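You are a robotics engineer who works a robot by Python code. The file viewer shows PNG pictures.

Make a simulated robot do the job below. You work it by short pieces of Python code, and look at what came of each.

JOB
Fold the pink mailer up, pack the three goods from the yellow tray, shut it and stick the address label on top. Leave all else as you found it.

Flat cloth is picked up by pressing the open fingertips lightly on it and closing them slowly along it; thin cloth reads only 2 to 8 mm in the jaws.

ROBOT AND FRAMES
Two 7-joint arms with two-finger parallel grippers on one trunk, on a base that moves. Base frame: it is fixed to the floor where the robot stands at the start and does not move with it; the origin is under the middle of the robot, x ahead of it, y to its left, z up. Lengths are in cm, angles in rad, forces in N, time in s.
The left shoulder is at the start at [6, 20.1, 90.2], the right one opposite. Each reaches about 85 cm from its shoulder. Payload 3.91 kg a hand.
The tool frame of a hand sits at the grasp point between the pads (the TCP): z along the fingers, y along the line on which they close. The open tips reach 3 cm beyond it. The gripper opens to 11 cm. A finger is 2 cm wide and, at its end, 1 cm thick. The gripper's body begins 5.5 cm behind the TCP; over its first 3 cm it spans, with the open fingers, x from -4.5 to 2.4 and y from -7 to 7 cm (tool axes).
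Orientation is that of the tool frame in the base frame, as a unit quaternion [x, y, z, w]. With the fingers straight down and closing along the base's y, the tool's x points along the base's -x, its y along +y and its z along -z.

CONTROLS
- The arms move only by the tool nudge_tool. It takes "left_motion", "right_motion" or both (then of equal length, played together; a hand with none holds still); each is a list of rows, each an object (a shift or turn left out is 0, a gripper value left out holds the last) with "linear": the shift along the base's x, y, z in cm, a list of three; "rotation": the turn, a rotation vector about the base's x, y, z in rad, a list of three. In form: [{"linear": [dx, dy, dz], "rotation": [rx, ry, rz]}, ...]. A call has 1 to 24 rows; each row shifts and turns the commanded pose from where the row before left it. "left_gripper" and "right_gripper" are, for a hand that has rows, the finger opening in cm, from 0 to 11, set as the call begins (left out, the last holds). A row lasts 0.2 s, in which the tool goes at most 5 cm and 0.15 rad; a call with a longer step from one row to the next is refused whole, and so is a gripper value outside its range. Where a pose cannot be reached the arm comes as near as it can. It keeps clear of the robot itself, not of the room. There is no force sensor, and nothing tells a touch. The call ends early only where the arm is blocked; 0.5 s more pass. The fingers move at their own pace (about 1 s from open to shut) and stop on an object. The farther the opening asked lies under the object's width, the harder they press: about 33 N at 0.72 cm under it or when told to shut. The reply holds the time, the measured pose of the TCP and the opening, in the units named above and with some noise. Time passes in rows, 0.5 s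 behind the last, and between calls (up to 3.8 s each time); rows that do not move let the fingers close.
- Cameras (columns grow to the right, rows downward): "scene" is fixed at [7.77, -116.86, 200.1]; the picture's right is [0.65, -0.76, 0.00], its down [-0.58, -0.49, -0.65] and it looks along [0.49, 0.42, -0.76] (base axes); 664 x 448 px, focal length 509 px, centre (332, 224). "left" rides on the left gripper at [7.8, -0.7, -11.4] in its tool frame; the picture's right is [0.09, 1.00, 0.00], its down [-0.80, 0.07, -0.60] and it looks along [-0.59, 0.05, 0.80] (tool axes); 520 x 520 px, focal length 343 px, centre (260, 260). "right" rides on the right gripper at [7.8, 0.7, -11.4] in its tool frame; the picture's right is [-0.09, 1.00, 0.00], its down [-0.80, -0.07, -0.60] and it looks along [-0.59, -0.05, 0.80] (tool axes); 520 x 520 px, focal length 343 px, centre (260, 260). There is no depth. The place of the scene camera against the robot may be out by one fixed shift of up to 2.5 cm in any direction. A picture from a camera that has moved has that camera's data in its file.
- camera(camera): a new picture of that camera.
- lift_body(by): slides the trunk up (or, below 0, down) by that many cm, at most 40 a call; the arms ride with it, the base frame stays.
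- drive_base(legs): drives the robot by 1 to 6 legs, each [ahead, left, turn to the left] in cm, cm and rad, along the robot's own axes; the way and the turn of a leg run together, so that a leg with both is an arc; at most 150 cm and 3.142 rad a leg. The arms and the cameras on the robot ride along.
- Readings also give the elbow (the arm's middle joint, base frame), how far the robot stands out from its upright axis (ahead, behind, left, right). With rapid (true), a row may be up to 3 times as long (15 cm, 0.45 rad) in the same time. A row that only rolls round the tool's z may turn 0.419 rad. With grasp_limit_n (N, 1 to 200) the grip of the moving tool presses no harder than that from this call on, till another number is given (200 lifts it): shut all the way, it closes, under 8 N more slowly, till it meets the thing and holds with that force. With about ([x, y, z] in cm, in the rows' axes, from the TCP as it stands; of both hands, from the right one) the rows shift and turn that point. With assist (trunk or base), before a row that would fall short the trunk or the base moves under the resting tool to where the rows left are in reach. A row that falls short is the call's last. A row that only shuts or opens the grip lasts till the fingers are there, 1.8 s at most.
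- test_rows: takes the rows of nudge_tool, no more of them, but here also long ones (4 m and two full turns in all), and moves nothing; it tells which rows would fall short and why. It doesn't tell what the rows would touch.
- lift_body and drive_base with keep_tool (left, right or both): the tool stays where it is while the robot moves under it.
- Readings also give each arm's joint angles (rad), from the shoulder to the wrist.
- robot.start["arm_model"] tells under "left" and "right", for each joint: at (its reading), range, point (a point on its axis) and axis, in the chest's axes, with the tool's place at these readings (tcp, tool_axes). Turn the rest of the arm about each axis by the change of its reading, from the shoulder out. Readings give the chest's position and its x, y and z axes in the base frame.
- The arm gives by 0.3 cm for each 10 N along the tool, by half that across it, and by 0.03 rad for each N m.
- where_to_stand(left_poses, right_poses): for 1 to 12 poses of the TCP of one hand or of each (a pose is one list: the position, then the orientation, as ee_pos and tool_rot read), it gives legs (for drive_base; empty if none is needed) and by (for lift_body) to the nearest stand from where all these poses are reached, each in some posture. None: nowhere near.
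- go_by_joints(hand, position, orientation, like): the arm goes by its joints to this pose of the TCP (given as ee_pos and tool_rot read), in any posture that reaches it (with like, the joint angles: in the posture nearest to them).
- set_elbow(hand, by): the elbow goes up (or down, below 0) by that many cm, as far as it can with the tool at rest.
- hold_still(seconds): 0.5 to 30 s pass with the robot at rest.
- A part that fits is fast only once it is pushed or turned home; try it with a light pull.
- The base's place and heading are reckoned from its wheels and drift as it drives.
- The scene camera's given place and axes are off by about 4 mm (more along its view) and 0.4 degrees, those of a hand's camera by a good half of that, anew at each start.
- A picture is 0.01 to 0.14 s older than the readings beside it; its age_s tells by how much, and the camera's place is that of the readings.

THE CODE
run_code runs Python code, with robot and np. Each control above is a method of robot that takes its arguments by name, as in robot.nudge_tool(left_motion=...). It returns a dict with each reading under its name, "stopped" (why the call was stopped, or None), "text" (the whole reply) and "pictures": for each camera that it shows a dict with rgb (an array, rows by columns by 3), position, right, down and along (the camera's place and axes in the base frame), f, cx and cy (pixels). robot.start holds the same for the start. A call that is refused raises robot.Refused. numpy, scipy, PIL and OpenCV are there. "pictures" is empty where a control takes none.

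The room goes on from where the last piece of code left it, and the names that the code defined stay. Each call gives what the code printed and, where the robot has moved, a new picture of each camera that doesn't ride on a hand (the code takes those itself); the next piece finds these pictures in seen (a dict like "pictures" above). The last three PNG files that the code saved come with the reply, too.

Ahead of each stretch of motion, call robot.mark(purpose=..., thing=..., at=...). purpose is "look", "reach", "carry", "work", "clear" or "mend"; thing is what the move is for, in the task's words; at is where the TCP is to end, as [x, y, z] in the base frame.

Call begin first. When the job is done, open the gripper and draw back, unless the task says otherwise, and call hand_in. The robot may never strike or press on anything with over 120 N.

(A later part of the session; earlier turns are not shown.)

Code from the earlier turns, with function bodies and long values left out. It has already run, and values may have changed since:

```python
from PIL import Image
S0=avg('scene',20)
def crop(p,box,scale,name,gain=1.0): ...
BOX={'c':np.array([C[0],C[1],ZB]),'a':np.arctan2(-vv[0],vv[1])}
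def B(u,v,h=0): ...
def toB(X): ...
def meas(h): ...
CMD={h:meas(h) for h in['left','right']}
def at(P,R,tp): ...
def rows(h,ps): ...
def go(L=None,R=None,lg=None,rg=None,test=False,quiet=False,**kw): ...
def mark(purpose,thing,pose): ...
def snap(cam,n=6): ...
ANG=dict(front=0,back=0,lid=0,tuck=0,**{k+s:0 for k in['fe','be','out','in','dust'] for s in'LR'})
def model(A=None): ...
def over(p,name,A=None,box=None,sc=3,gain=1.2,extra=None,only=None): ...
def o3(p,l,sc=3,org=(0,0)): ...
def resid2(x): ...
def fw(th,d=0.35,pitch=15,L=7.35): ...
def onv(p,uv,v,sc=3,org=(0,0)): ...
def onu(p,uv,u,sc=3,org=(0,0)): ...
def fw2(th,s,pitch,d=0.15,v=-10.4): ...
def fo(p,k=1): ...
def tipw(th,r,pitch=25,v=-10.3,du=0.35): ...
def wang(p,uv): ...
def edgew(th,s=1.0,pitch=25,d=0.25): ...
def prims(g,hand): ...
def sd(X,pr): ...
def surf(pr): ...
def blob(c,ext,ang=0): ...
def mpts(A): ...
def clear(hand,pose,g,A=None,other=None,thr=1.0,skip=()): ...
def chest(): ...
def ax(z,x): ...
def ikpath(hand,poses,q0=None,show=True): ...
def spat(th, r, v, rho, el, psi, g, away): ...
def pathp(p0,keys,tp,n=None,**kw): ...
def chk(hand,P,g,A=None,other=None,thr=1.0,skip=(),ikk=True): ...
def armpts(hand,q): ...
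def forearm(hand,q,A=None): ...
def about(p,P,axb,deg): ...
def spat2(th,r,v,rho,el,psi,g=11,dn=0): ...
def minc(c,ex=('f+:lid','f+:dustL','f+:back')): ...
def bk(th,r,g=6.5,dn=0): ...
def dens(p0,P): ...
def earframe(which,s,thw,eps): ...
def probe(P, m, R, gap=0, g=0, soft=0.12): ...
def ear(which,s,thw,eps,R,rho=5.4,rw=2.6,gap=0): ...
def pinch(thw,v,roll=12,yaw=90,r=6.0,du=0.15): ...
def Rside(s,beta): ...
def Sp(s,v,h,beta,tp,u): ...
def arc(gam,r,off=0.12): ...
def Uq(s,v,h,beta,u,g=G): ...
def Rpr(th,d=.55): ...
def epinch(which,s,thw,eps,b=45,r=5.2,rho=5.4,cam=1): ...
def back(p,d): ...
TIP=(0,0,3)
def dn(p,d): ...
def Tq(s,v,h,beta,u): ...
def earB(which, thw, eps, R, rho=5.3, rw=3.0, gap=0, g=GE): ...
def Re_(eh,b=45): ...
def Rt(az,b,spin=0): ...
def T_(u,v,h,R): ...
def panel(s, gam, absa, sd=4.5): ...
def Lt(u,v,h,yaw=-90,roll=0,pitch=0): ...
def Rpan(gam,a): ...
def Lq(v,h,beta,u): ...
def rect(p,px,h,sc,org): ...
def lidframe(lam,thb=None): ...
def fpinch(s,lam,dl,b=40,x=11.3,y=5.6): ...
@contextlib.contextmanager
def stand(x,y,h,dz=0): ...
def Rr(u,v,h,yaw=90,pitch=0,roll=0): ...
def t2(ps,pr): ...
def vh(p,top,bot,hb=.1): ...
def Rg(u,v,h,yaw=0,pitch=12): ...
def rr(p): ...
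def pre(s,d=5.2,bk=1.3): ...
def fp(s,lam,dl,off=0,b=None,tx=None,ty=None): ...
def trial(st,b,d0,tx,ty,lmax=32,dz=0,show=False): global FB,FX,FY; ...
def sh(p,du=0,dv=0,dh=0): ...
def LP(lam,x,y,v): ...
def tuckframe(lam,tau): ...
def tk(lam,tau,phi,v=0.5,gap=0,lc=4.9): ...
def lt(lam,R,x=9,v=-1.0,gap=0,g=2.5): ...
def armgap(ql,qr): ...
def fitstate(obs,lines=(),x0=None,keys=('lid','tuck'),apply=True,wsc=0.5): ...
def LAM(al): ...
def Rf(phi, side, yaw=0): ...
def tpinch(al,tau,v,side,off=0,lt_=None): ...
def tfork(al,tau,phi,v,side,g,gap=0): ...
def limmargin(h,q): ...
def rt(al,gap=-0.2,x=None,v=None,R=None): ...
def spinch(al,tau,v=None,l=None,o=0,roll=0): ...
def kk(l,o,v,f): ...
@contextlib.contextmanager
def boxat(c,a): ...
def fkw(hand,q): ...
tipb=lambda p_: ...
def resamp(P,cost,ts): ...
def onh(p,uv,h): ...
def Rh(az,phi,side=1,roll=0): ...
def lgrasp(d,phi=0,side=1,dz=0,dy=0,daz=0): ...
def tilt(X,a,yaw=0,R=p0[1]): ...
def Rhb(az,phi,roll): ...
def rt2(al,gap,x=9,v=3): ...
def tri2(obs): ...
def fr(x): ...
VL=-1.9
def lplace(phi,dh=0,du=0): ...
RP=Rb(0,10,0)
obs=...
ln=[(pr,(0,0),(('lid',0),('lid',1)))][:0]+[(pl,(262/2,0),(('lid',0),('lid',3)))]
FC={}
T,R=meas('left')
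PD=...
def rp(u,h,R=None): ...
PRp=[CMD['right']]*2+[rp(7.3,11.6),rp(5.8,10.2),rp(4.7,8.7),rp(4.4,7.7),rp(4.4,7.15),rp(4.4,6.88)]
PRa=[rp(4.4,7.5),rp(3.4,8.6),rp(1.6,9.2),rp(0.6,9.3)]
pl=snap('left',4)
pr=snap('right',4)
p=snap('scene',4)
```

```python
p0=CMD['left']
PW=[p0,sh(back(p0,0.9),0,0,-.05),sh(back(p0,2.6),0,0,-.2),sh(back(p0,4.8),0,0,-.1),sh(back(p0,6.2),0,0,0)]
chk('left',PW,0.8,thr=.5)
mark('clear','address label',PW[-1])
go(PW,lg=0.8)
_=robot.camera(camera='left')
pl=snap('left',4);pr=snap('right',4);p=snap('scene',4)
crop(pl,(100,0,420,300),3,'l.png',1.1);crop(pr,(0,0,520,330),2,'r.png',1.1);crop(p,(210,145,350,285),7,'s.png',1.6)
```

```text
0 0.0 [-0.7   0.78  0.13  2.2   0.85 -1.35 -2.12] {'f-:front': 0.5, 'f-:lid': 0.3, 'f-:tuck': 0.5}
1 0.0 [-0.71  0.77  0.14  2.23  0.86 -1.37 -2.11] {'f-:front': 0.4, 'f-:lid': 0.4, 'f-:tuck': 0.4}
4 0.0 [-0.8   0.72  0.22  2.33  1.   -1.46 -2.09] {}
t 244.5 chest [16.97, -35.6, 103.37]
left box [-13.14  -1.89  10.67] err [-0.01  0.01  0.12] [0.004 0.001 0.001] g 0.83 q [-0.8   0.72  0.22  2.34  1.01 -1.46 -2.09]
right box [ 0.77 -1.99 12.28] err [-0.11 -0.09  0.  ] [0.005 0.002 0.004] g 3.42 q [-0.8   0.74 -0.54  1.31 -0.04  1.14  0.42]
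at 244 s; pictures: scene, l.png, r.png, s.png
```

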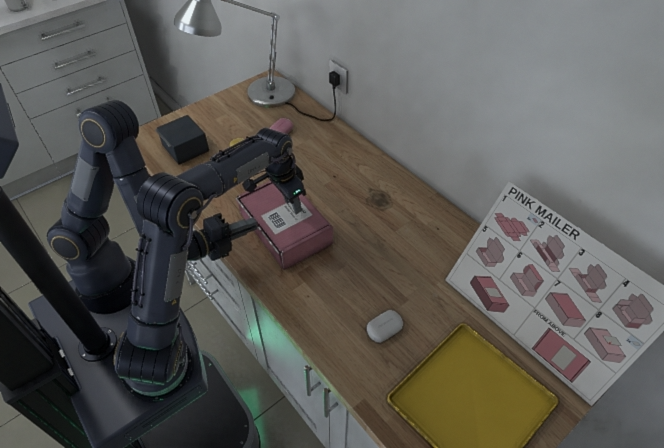

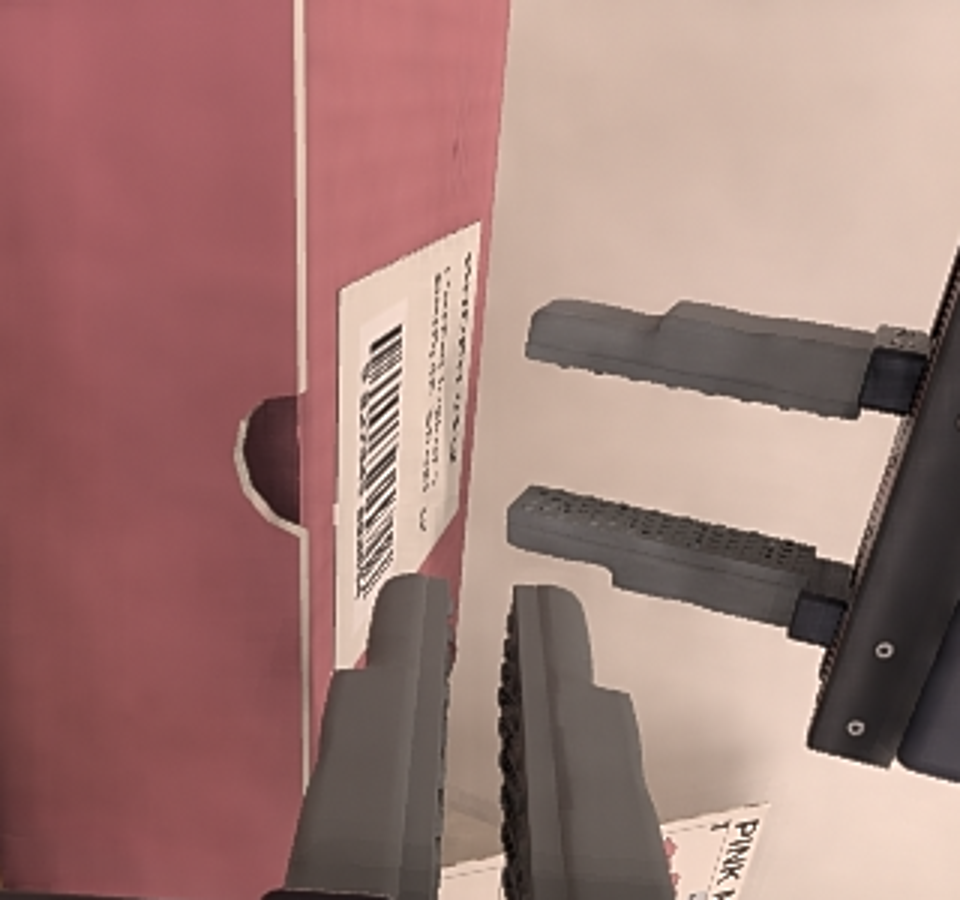

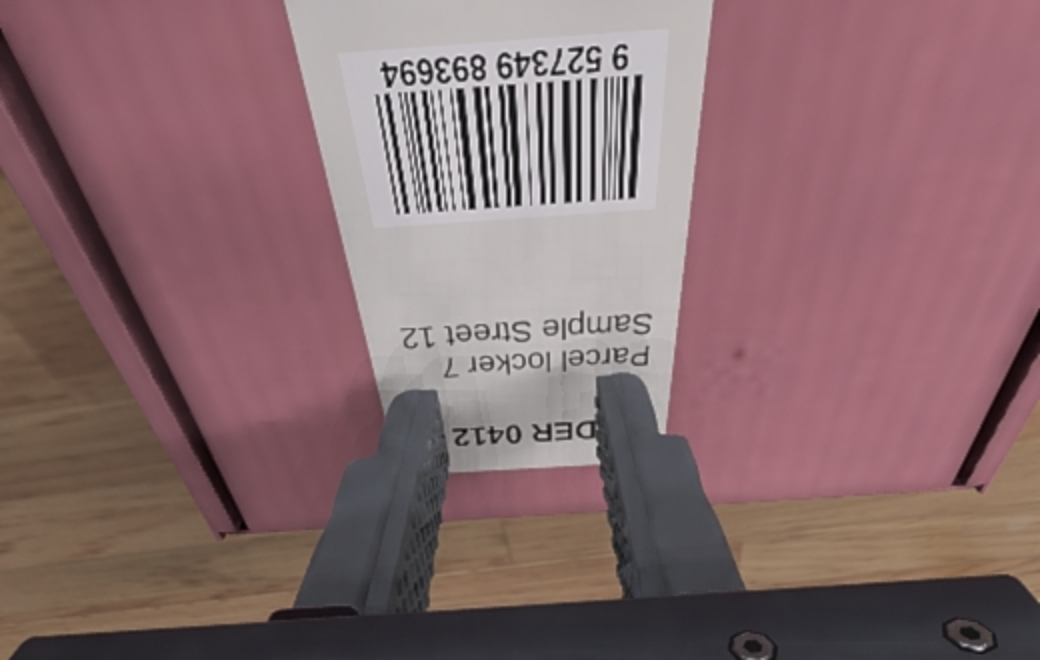

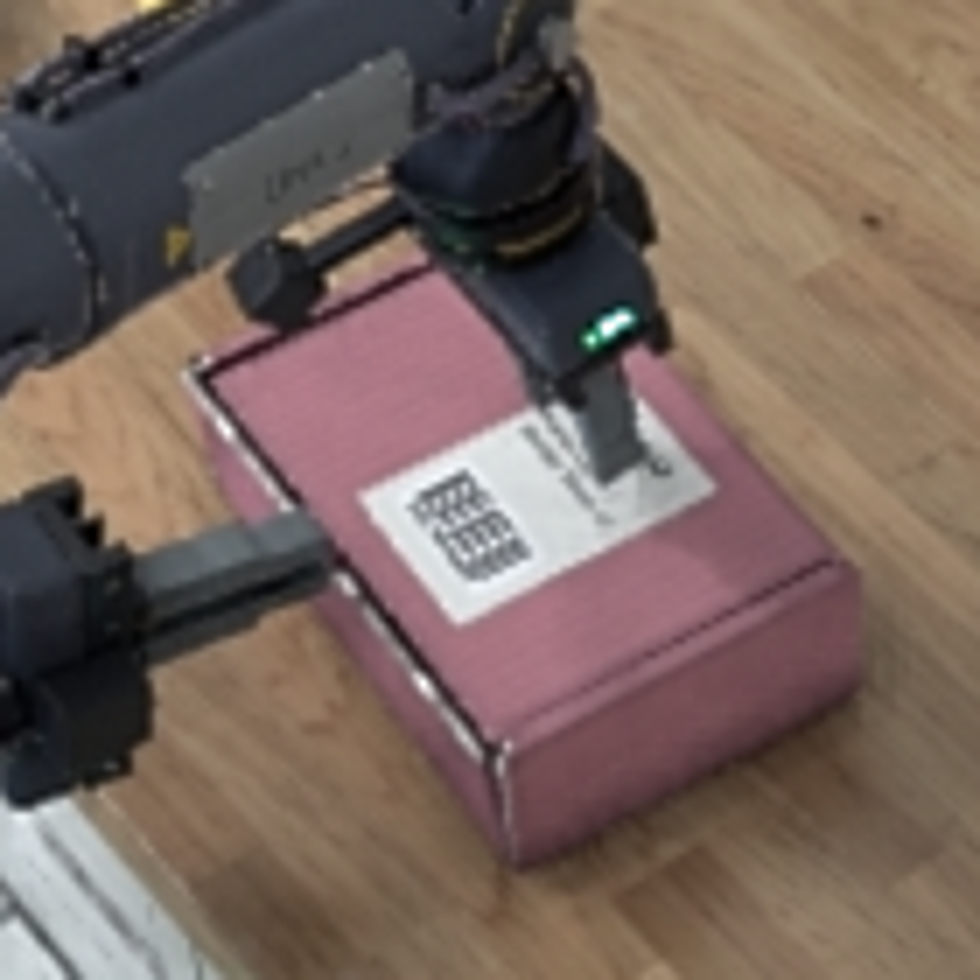

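```python
obs=o3(pr,[((246,530),('lid',0)),((955,486),('lid',3)),((222,540),(7.75,-11.87,7.25)),((984,493),(7.75,11.87,7.25))],2)
obs+=o3(p,[((518,872),(-7.75,-11.87,-.2)),((864,685),(7.75,-11.87,-.2)),((858,572),(7.75,-11.87,7.25)),((507,745),(-7.75,-11.87,7.25)),((208,381),('lid',2))],7,(210,145))
fitstate(obs,[],keys=('back',));ANG['lid']=LAM(0);print(BOX,ANG['back'])
for k,c in {'nL':(358,494),'nR':(459,626),'fR':(718,490)}.items(): print(k,onh(p,np.array(c)/7+(210,145),7.22).round(2))
print('right cam',onh(pr,(452/2,472/2),7.22).round(2),onh(pr,(286/2,0),7.22).round(2),onh(pr,(714/2,0),7.22).round(2),onh(pr,(668/2,430/2),7.22).round(2))
X=tri2([(pl,np.array((340,290))/3+(100,0),1),(p,np.array((358,494))/7+(210,145),1)]);print(toB(X[0]).round(2),X[1])
print(toB(CMD['right'][0]+CMD['right'][1]@np.array([.8,0,2.88])).round(2),tipb(CMD['left']).round(2))
```

```text
fit [-9.210e-01  2.090e-01 -1.800e-02  9.405e+01] res [ 0.17 -0.13 -0.04 -0.08 -0.02  0.09  0.06  0.12  0.01  0.12  0.01  0.17
  0.12 -0.05 -0.08  0.22  0.05 -0.08]
{'c': array([ 67.74453613, -46.60950013,  91.33      ]), 'a': np.float64(-0.2618240748226046)} 94.04994022465438
nL [-5.96  1.98  7.22]
nR [-6.02 -5.75  7.22]
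fR [ 5.39 -5.49  7.22]
right cam [ 5.39 -4.18  7.22] [-5.72 -5.51  7.22] [-5.2   1.88  7.22] [4.35 1.93 7.22]
[-6.    1.92  6.99] [0.2, 0.2]
[ 1.56 -2.08  9.3 ] [-9.21 -2.28 10.03]
at 244 s; pictures: none, as the robot has not moved
```

```python
VL=-1.9
PRd=[rp(0.4,8.5),rp(-.3,7.5),rp(-.3,6.83),rp(-.3,6.83),rp(-.3,6.83),rp(-.5,7.7),rp(-2.4,8.4),rp(-4.2,7.8),rp(-4.4,7.1),rp(-4.4,6.76),rp(-4.4,6.76)]
p0=CMD['left'];PLb=pathp(p0,[T_(-17.0,1.0,13.0,Rhb(-6,14,0))],TIP,n=5)
chk('left',PLb,6,other=(PRd,3.4),thr=1.0);chk('right',PRd[-1:],3.4,other=(PLb[-1],6))
t_=robot.test_rows(left_motion=rows('left',PLb+[PLb[-1]]*6),right_motion=rows('right',PRd))['text'];print(t_)
assert t_.startswith('every row')
mark('work','address label',PRd[-1])
go(PLb,PRd,lg=6)
_=robot.camera(camera='left')
pl=snap('left',4);pr=snap('right',4);p=snap('scene',4)
crop(pl,(0,0,520,330),2,'l.png',1.1);crop(pr,(0,0,520,330),2,'r.png',1.1);crop(p,(210,145,350,285),7,'s.png',1.6)
```

```text
4 0.0 [-0.85  0.38  0.37  2.6   1.17 -1.33 -2.17] {}
0 0.0 [-0.93  0.66 -0.56  1.57 -0.08  0.99  0.52] {'f+:lid': -0.3, 'f-:lid': -0.3, 'cam:HAND': 1.7}
every row is in reach
t 246.7 chest [16.86, -35.51, 103.28]
left box [-19.92   1.25  13.75] err [-0.02 -0.06  0.02] [ 0.002 -0.    -0.002] g 5.96 q [-0.86  0.38  0.36  2.59  1.18 -1.32 -2.17]
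right box [-4.23 -1.92 10.08] err [-0.12 -0.03  0.34] [ 0.003 -0.002  0.004] g 3.42 q [-0.92  0.64 -0.56  1.58 -0.09  1.    0.52]
at 247 s; pictures: scene, l.png, r.png, s.png
```

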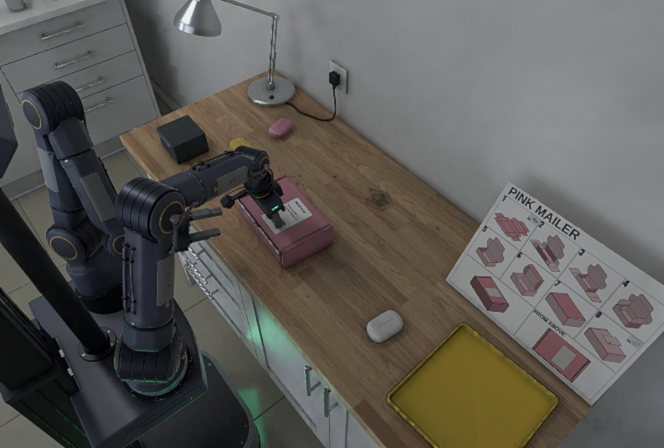

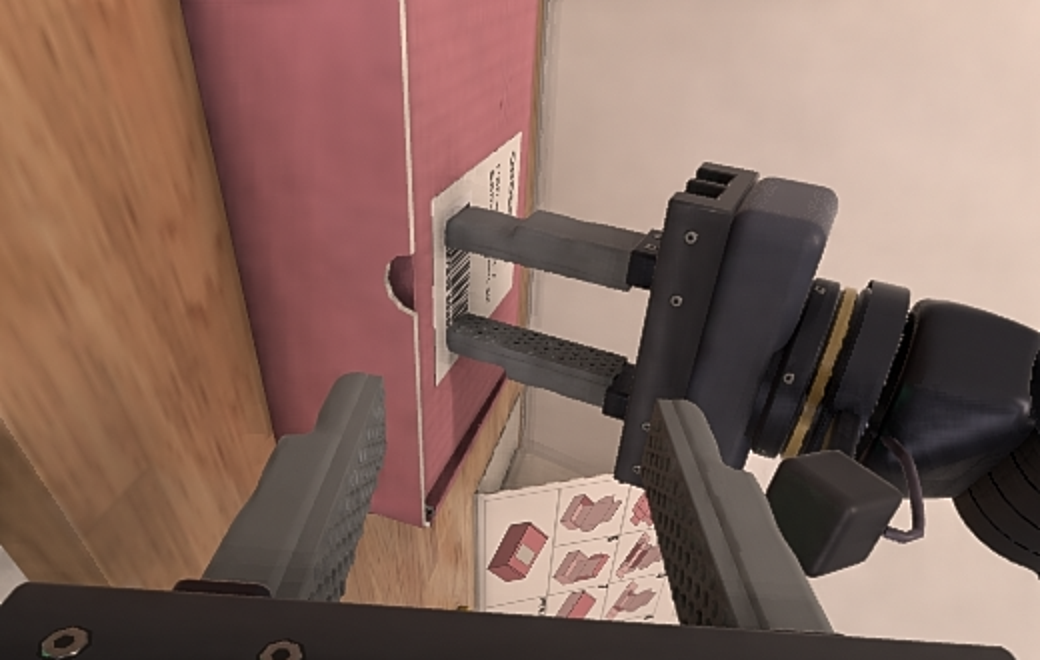

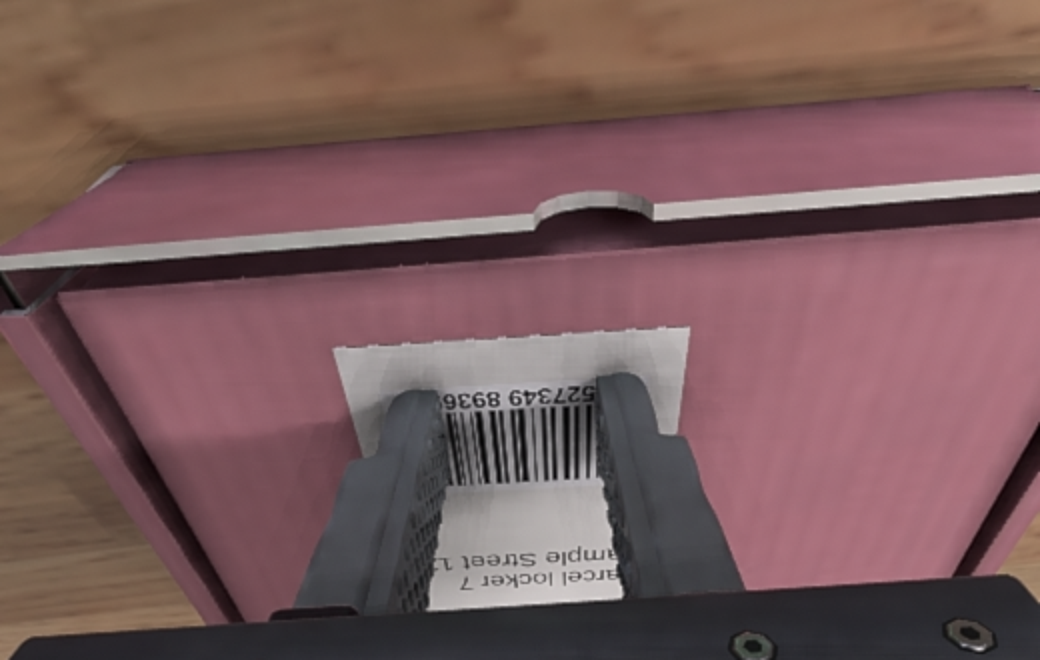

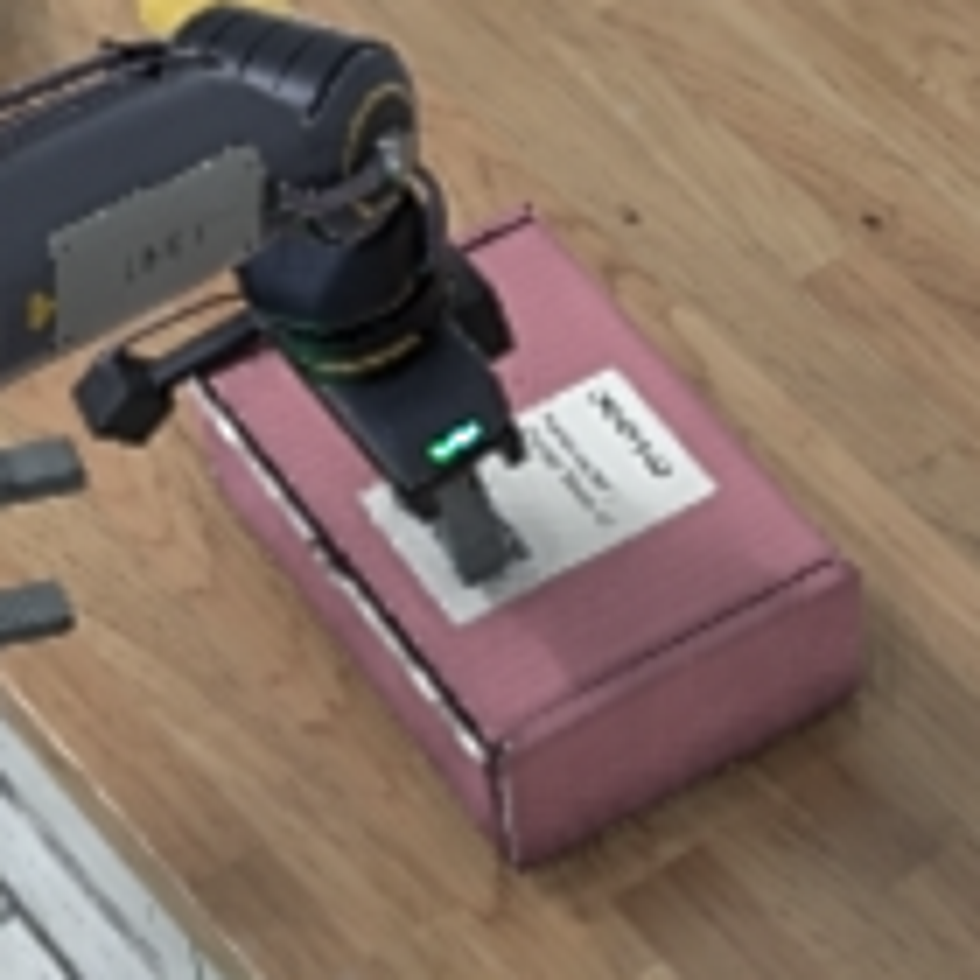

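```python
P1=[rp(-4.4,7.9),rp(-4.4,10.4)]
pe=T_(-7.5,-15,22,RP)
P2=pathp(P1[-1],[T_(-4.2,-5.5,15.5,RP),pe],TIP,n=6)
chk('right',P1+P2,7,other=(CMD['left'],6),thr=.4)
t_=robot.test_rows(right_motion=rows('right',P1+P2))['text'];print(t_);assert t_.startswith('every row')
mark('clear','pink mailer',pe)
go(None,P1,quiet=True);go(None,P2,rg=7)
_=robot.camera(camera='left')
pl=snap('left',4);pr=snap('right',4);p=snap('scene',8)
crop(pl,(0,0,520,330),2,'l.png',1.1);crop(pr,(0,0,520,330),2,'r.png',1.1)
a=np.array(S0['rgb']).astype(np.uint8);b=np.clip(np.array(p['rgb']),0,255).astype(np.uint8)
Image.fromarray(np.clip(np.vstack([a[40:,100:],b[40:,100:]])*1.4,0,255).astype(np.uint8)).resize((1015,1469),Image.LANCZOS).save('s.png')
```

```text
7 0.0 [-0.98  0.23 -0.65  1.5  -0.26  1.41  0.39] {}
every row is in reach
t 249.4 chest [16.87, -35.55, 103.26]
left box [-19.89   1.22  13.74] err [ 0.01 -0.08  0.01] [ 0.002 -0.    -0.002] g 5.96 q [-0.86  0.38  0.36  2.59  1.18 -1.32 -2.17]
right box [ -8.12 -15.14  24.96] err [-0.1  -0.13  0.01] [ 0.001 -0.001  0.004] g 6.99 q [-0.96  0.21 -0.62  1.51 -0.27  1.41  0.4 ]
at 249 s; pictures: scene, l.png, r.png, s.png
```

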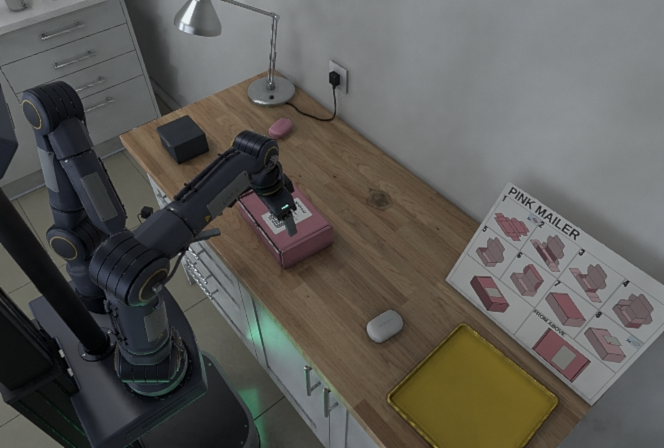

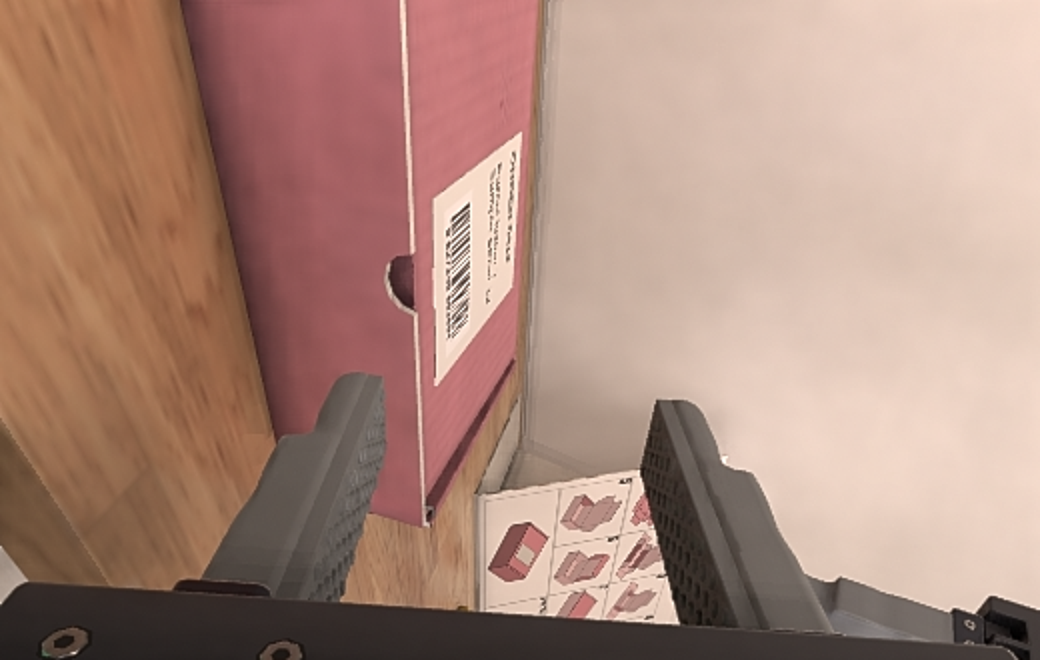

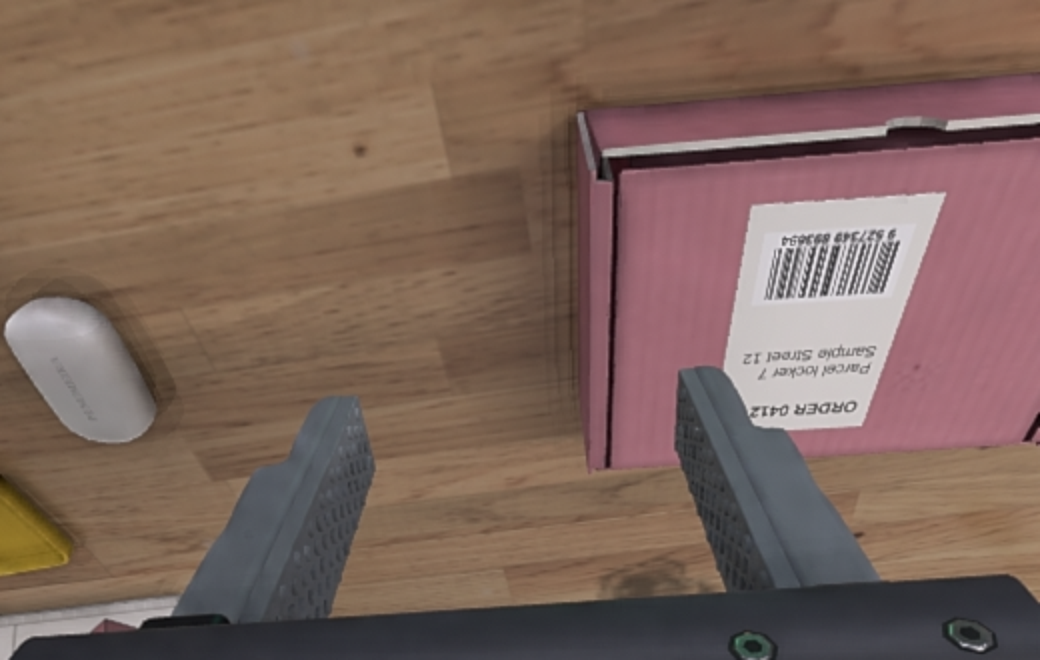

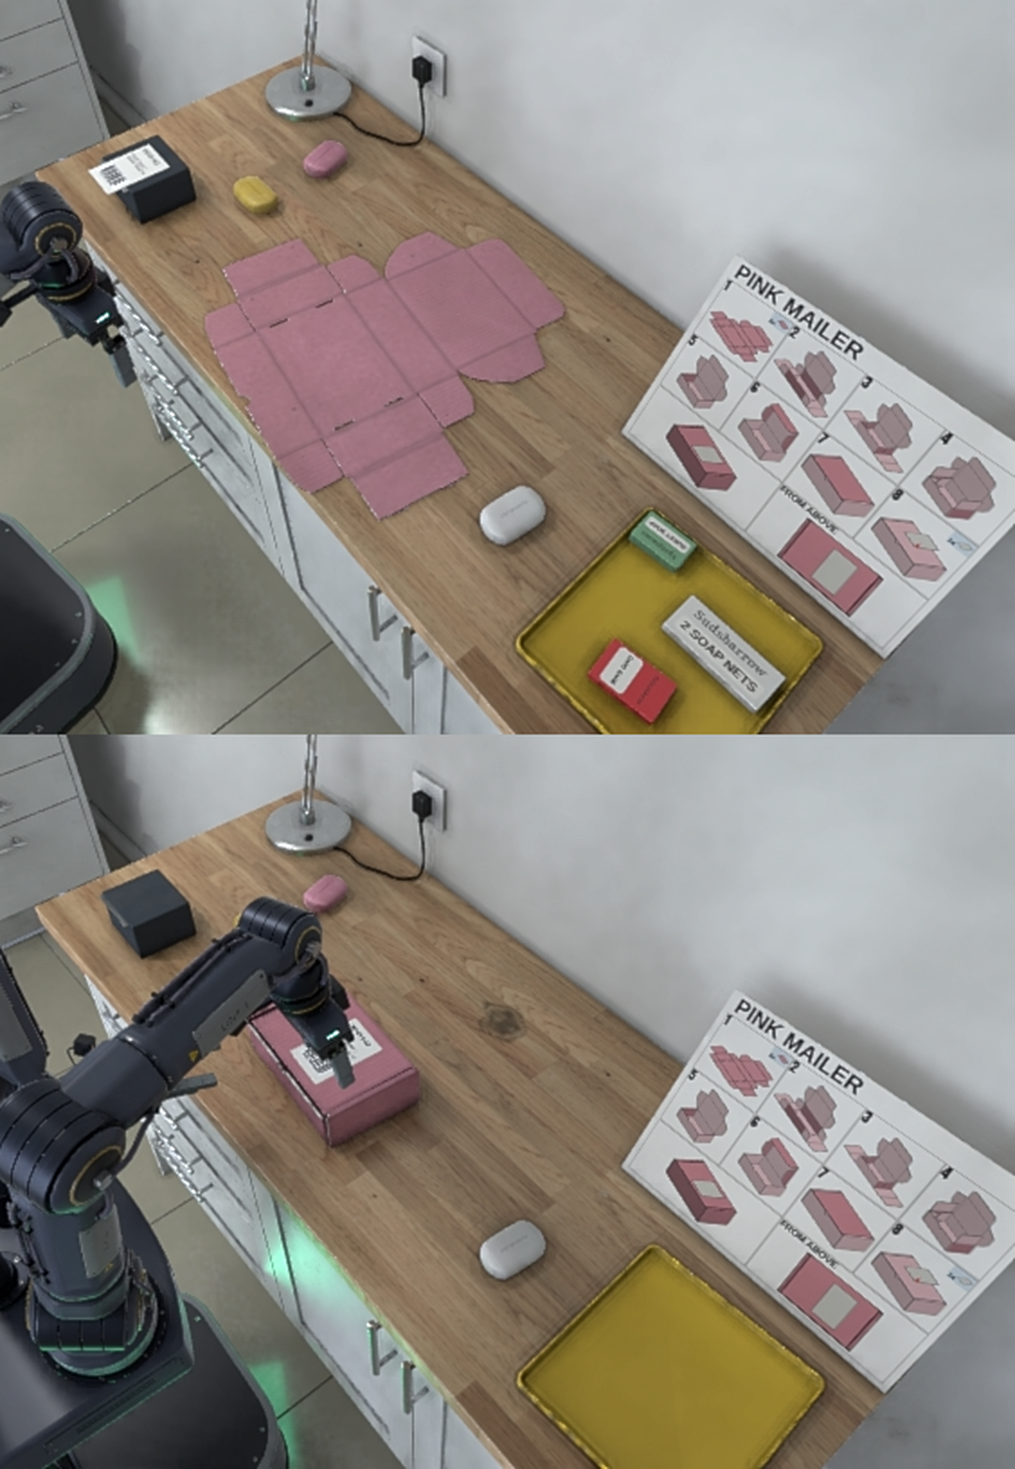

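```python
for k,(uv,h) in {'wall top R':((605,153),7.05),'wall top mid':((885,132),7.05),'side corner':((598,180),7.22),'bottom':((585,110),-.2),'lid FR':((620,172),7.1),'lid RR':((612,467),7.2),'side rear':((590,470),7.22)}.items(): print(k,onh(pr,np.array(uv)/2,h).round(2))
for k,(a,b) in {'wall top R':((424,524),(604,153)),'label nR':((436,386),(752,206)),'label nL':((434,198),(947,192)),'label fL':((521,132),(862,425)),'notchR':((417,313),(887,130)),'notchL':((411,254),(947,126))}.items():
    X,r=tri2([(pl,np.array(a)/2,1),(pr,np.array(b)/2,1)]);print(k,toB(X).round(2),r)
crop(pr,(270,30,370,130),9,'r.png',1.3)
```

```text
wall top R [ -8.34 -11.69   7.05]
wall top mid [-8.31 -1.44  7.05]
side corner [ -7.46 -11.95   7.22]
bottom [ -7.75 -11.85  -0.2 ]
lid FR [ -7.65 -11.11   7.1 ]
lid RR [  7.32 -10.99   7.2 ]
side rear [  7.43 -12.16   7.22]
wall top R [ -8.42 -11.8    6.95] [0.13, 0.13]
label nR [-5.98 -5.9   6.81] [0.14, 0.14]
label nL [-5.92  1.71  6.85] [0.08, 0.08]
label fL [5.41 1.54 7.16] [0.12, 0.12]
notchR [-8.43 -1.47  7.04] [0.09, 0.09]
notchL [-8.42  0.68  6.95] [0.15, 0.15]
at 249 s; pictures: r.png
```

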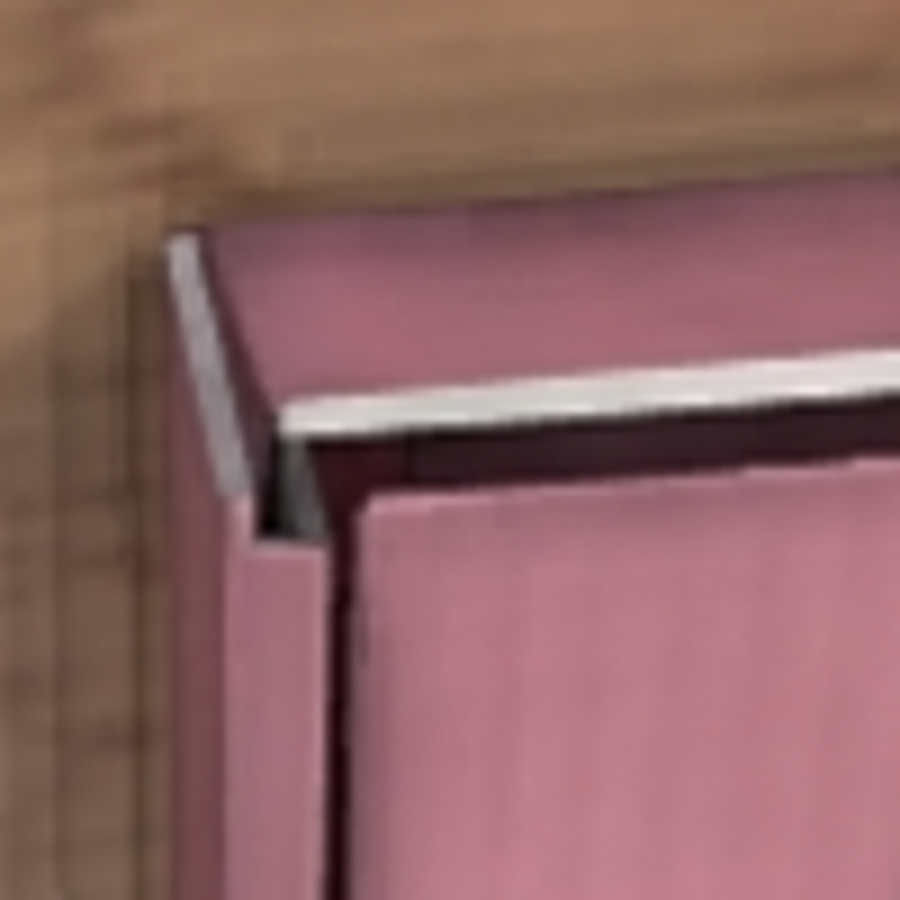

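Request:
hand_in()

```text
Handed in.
```

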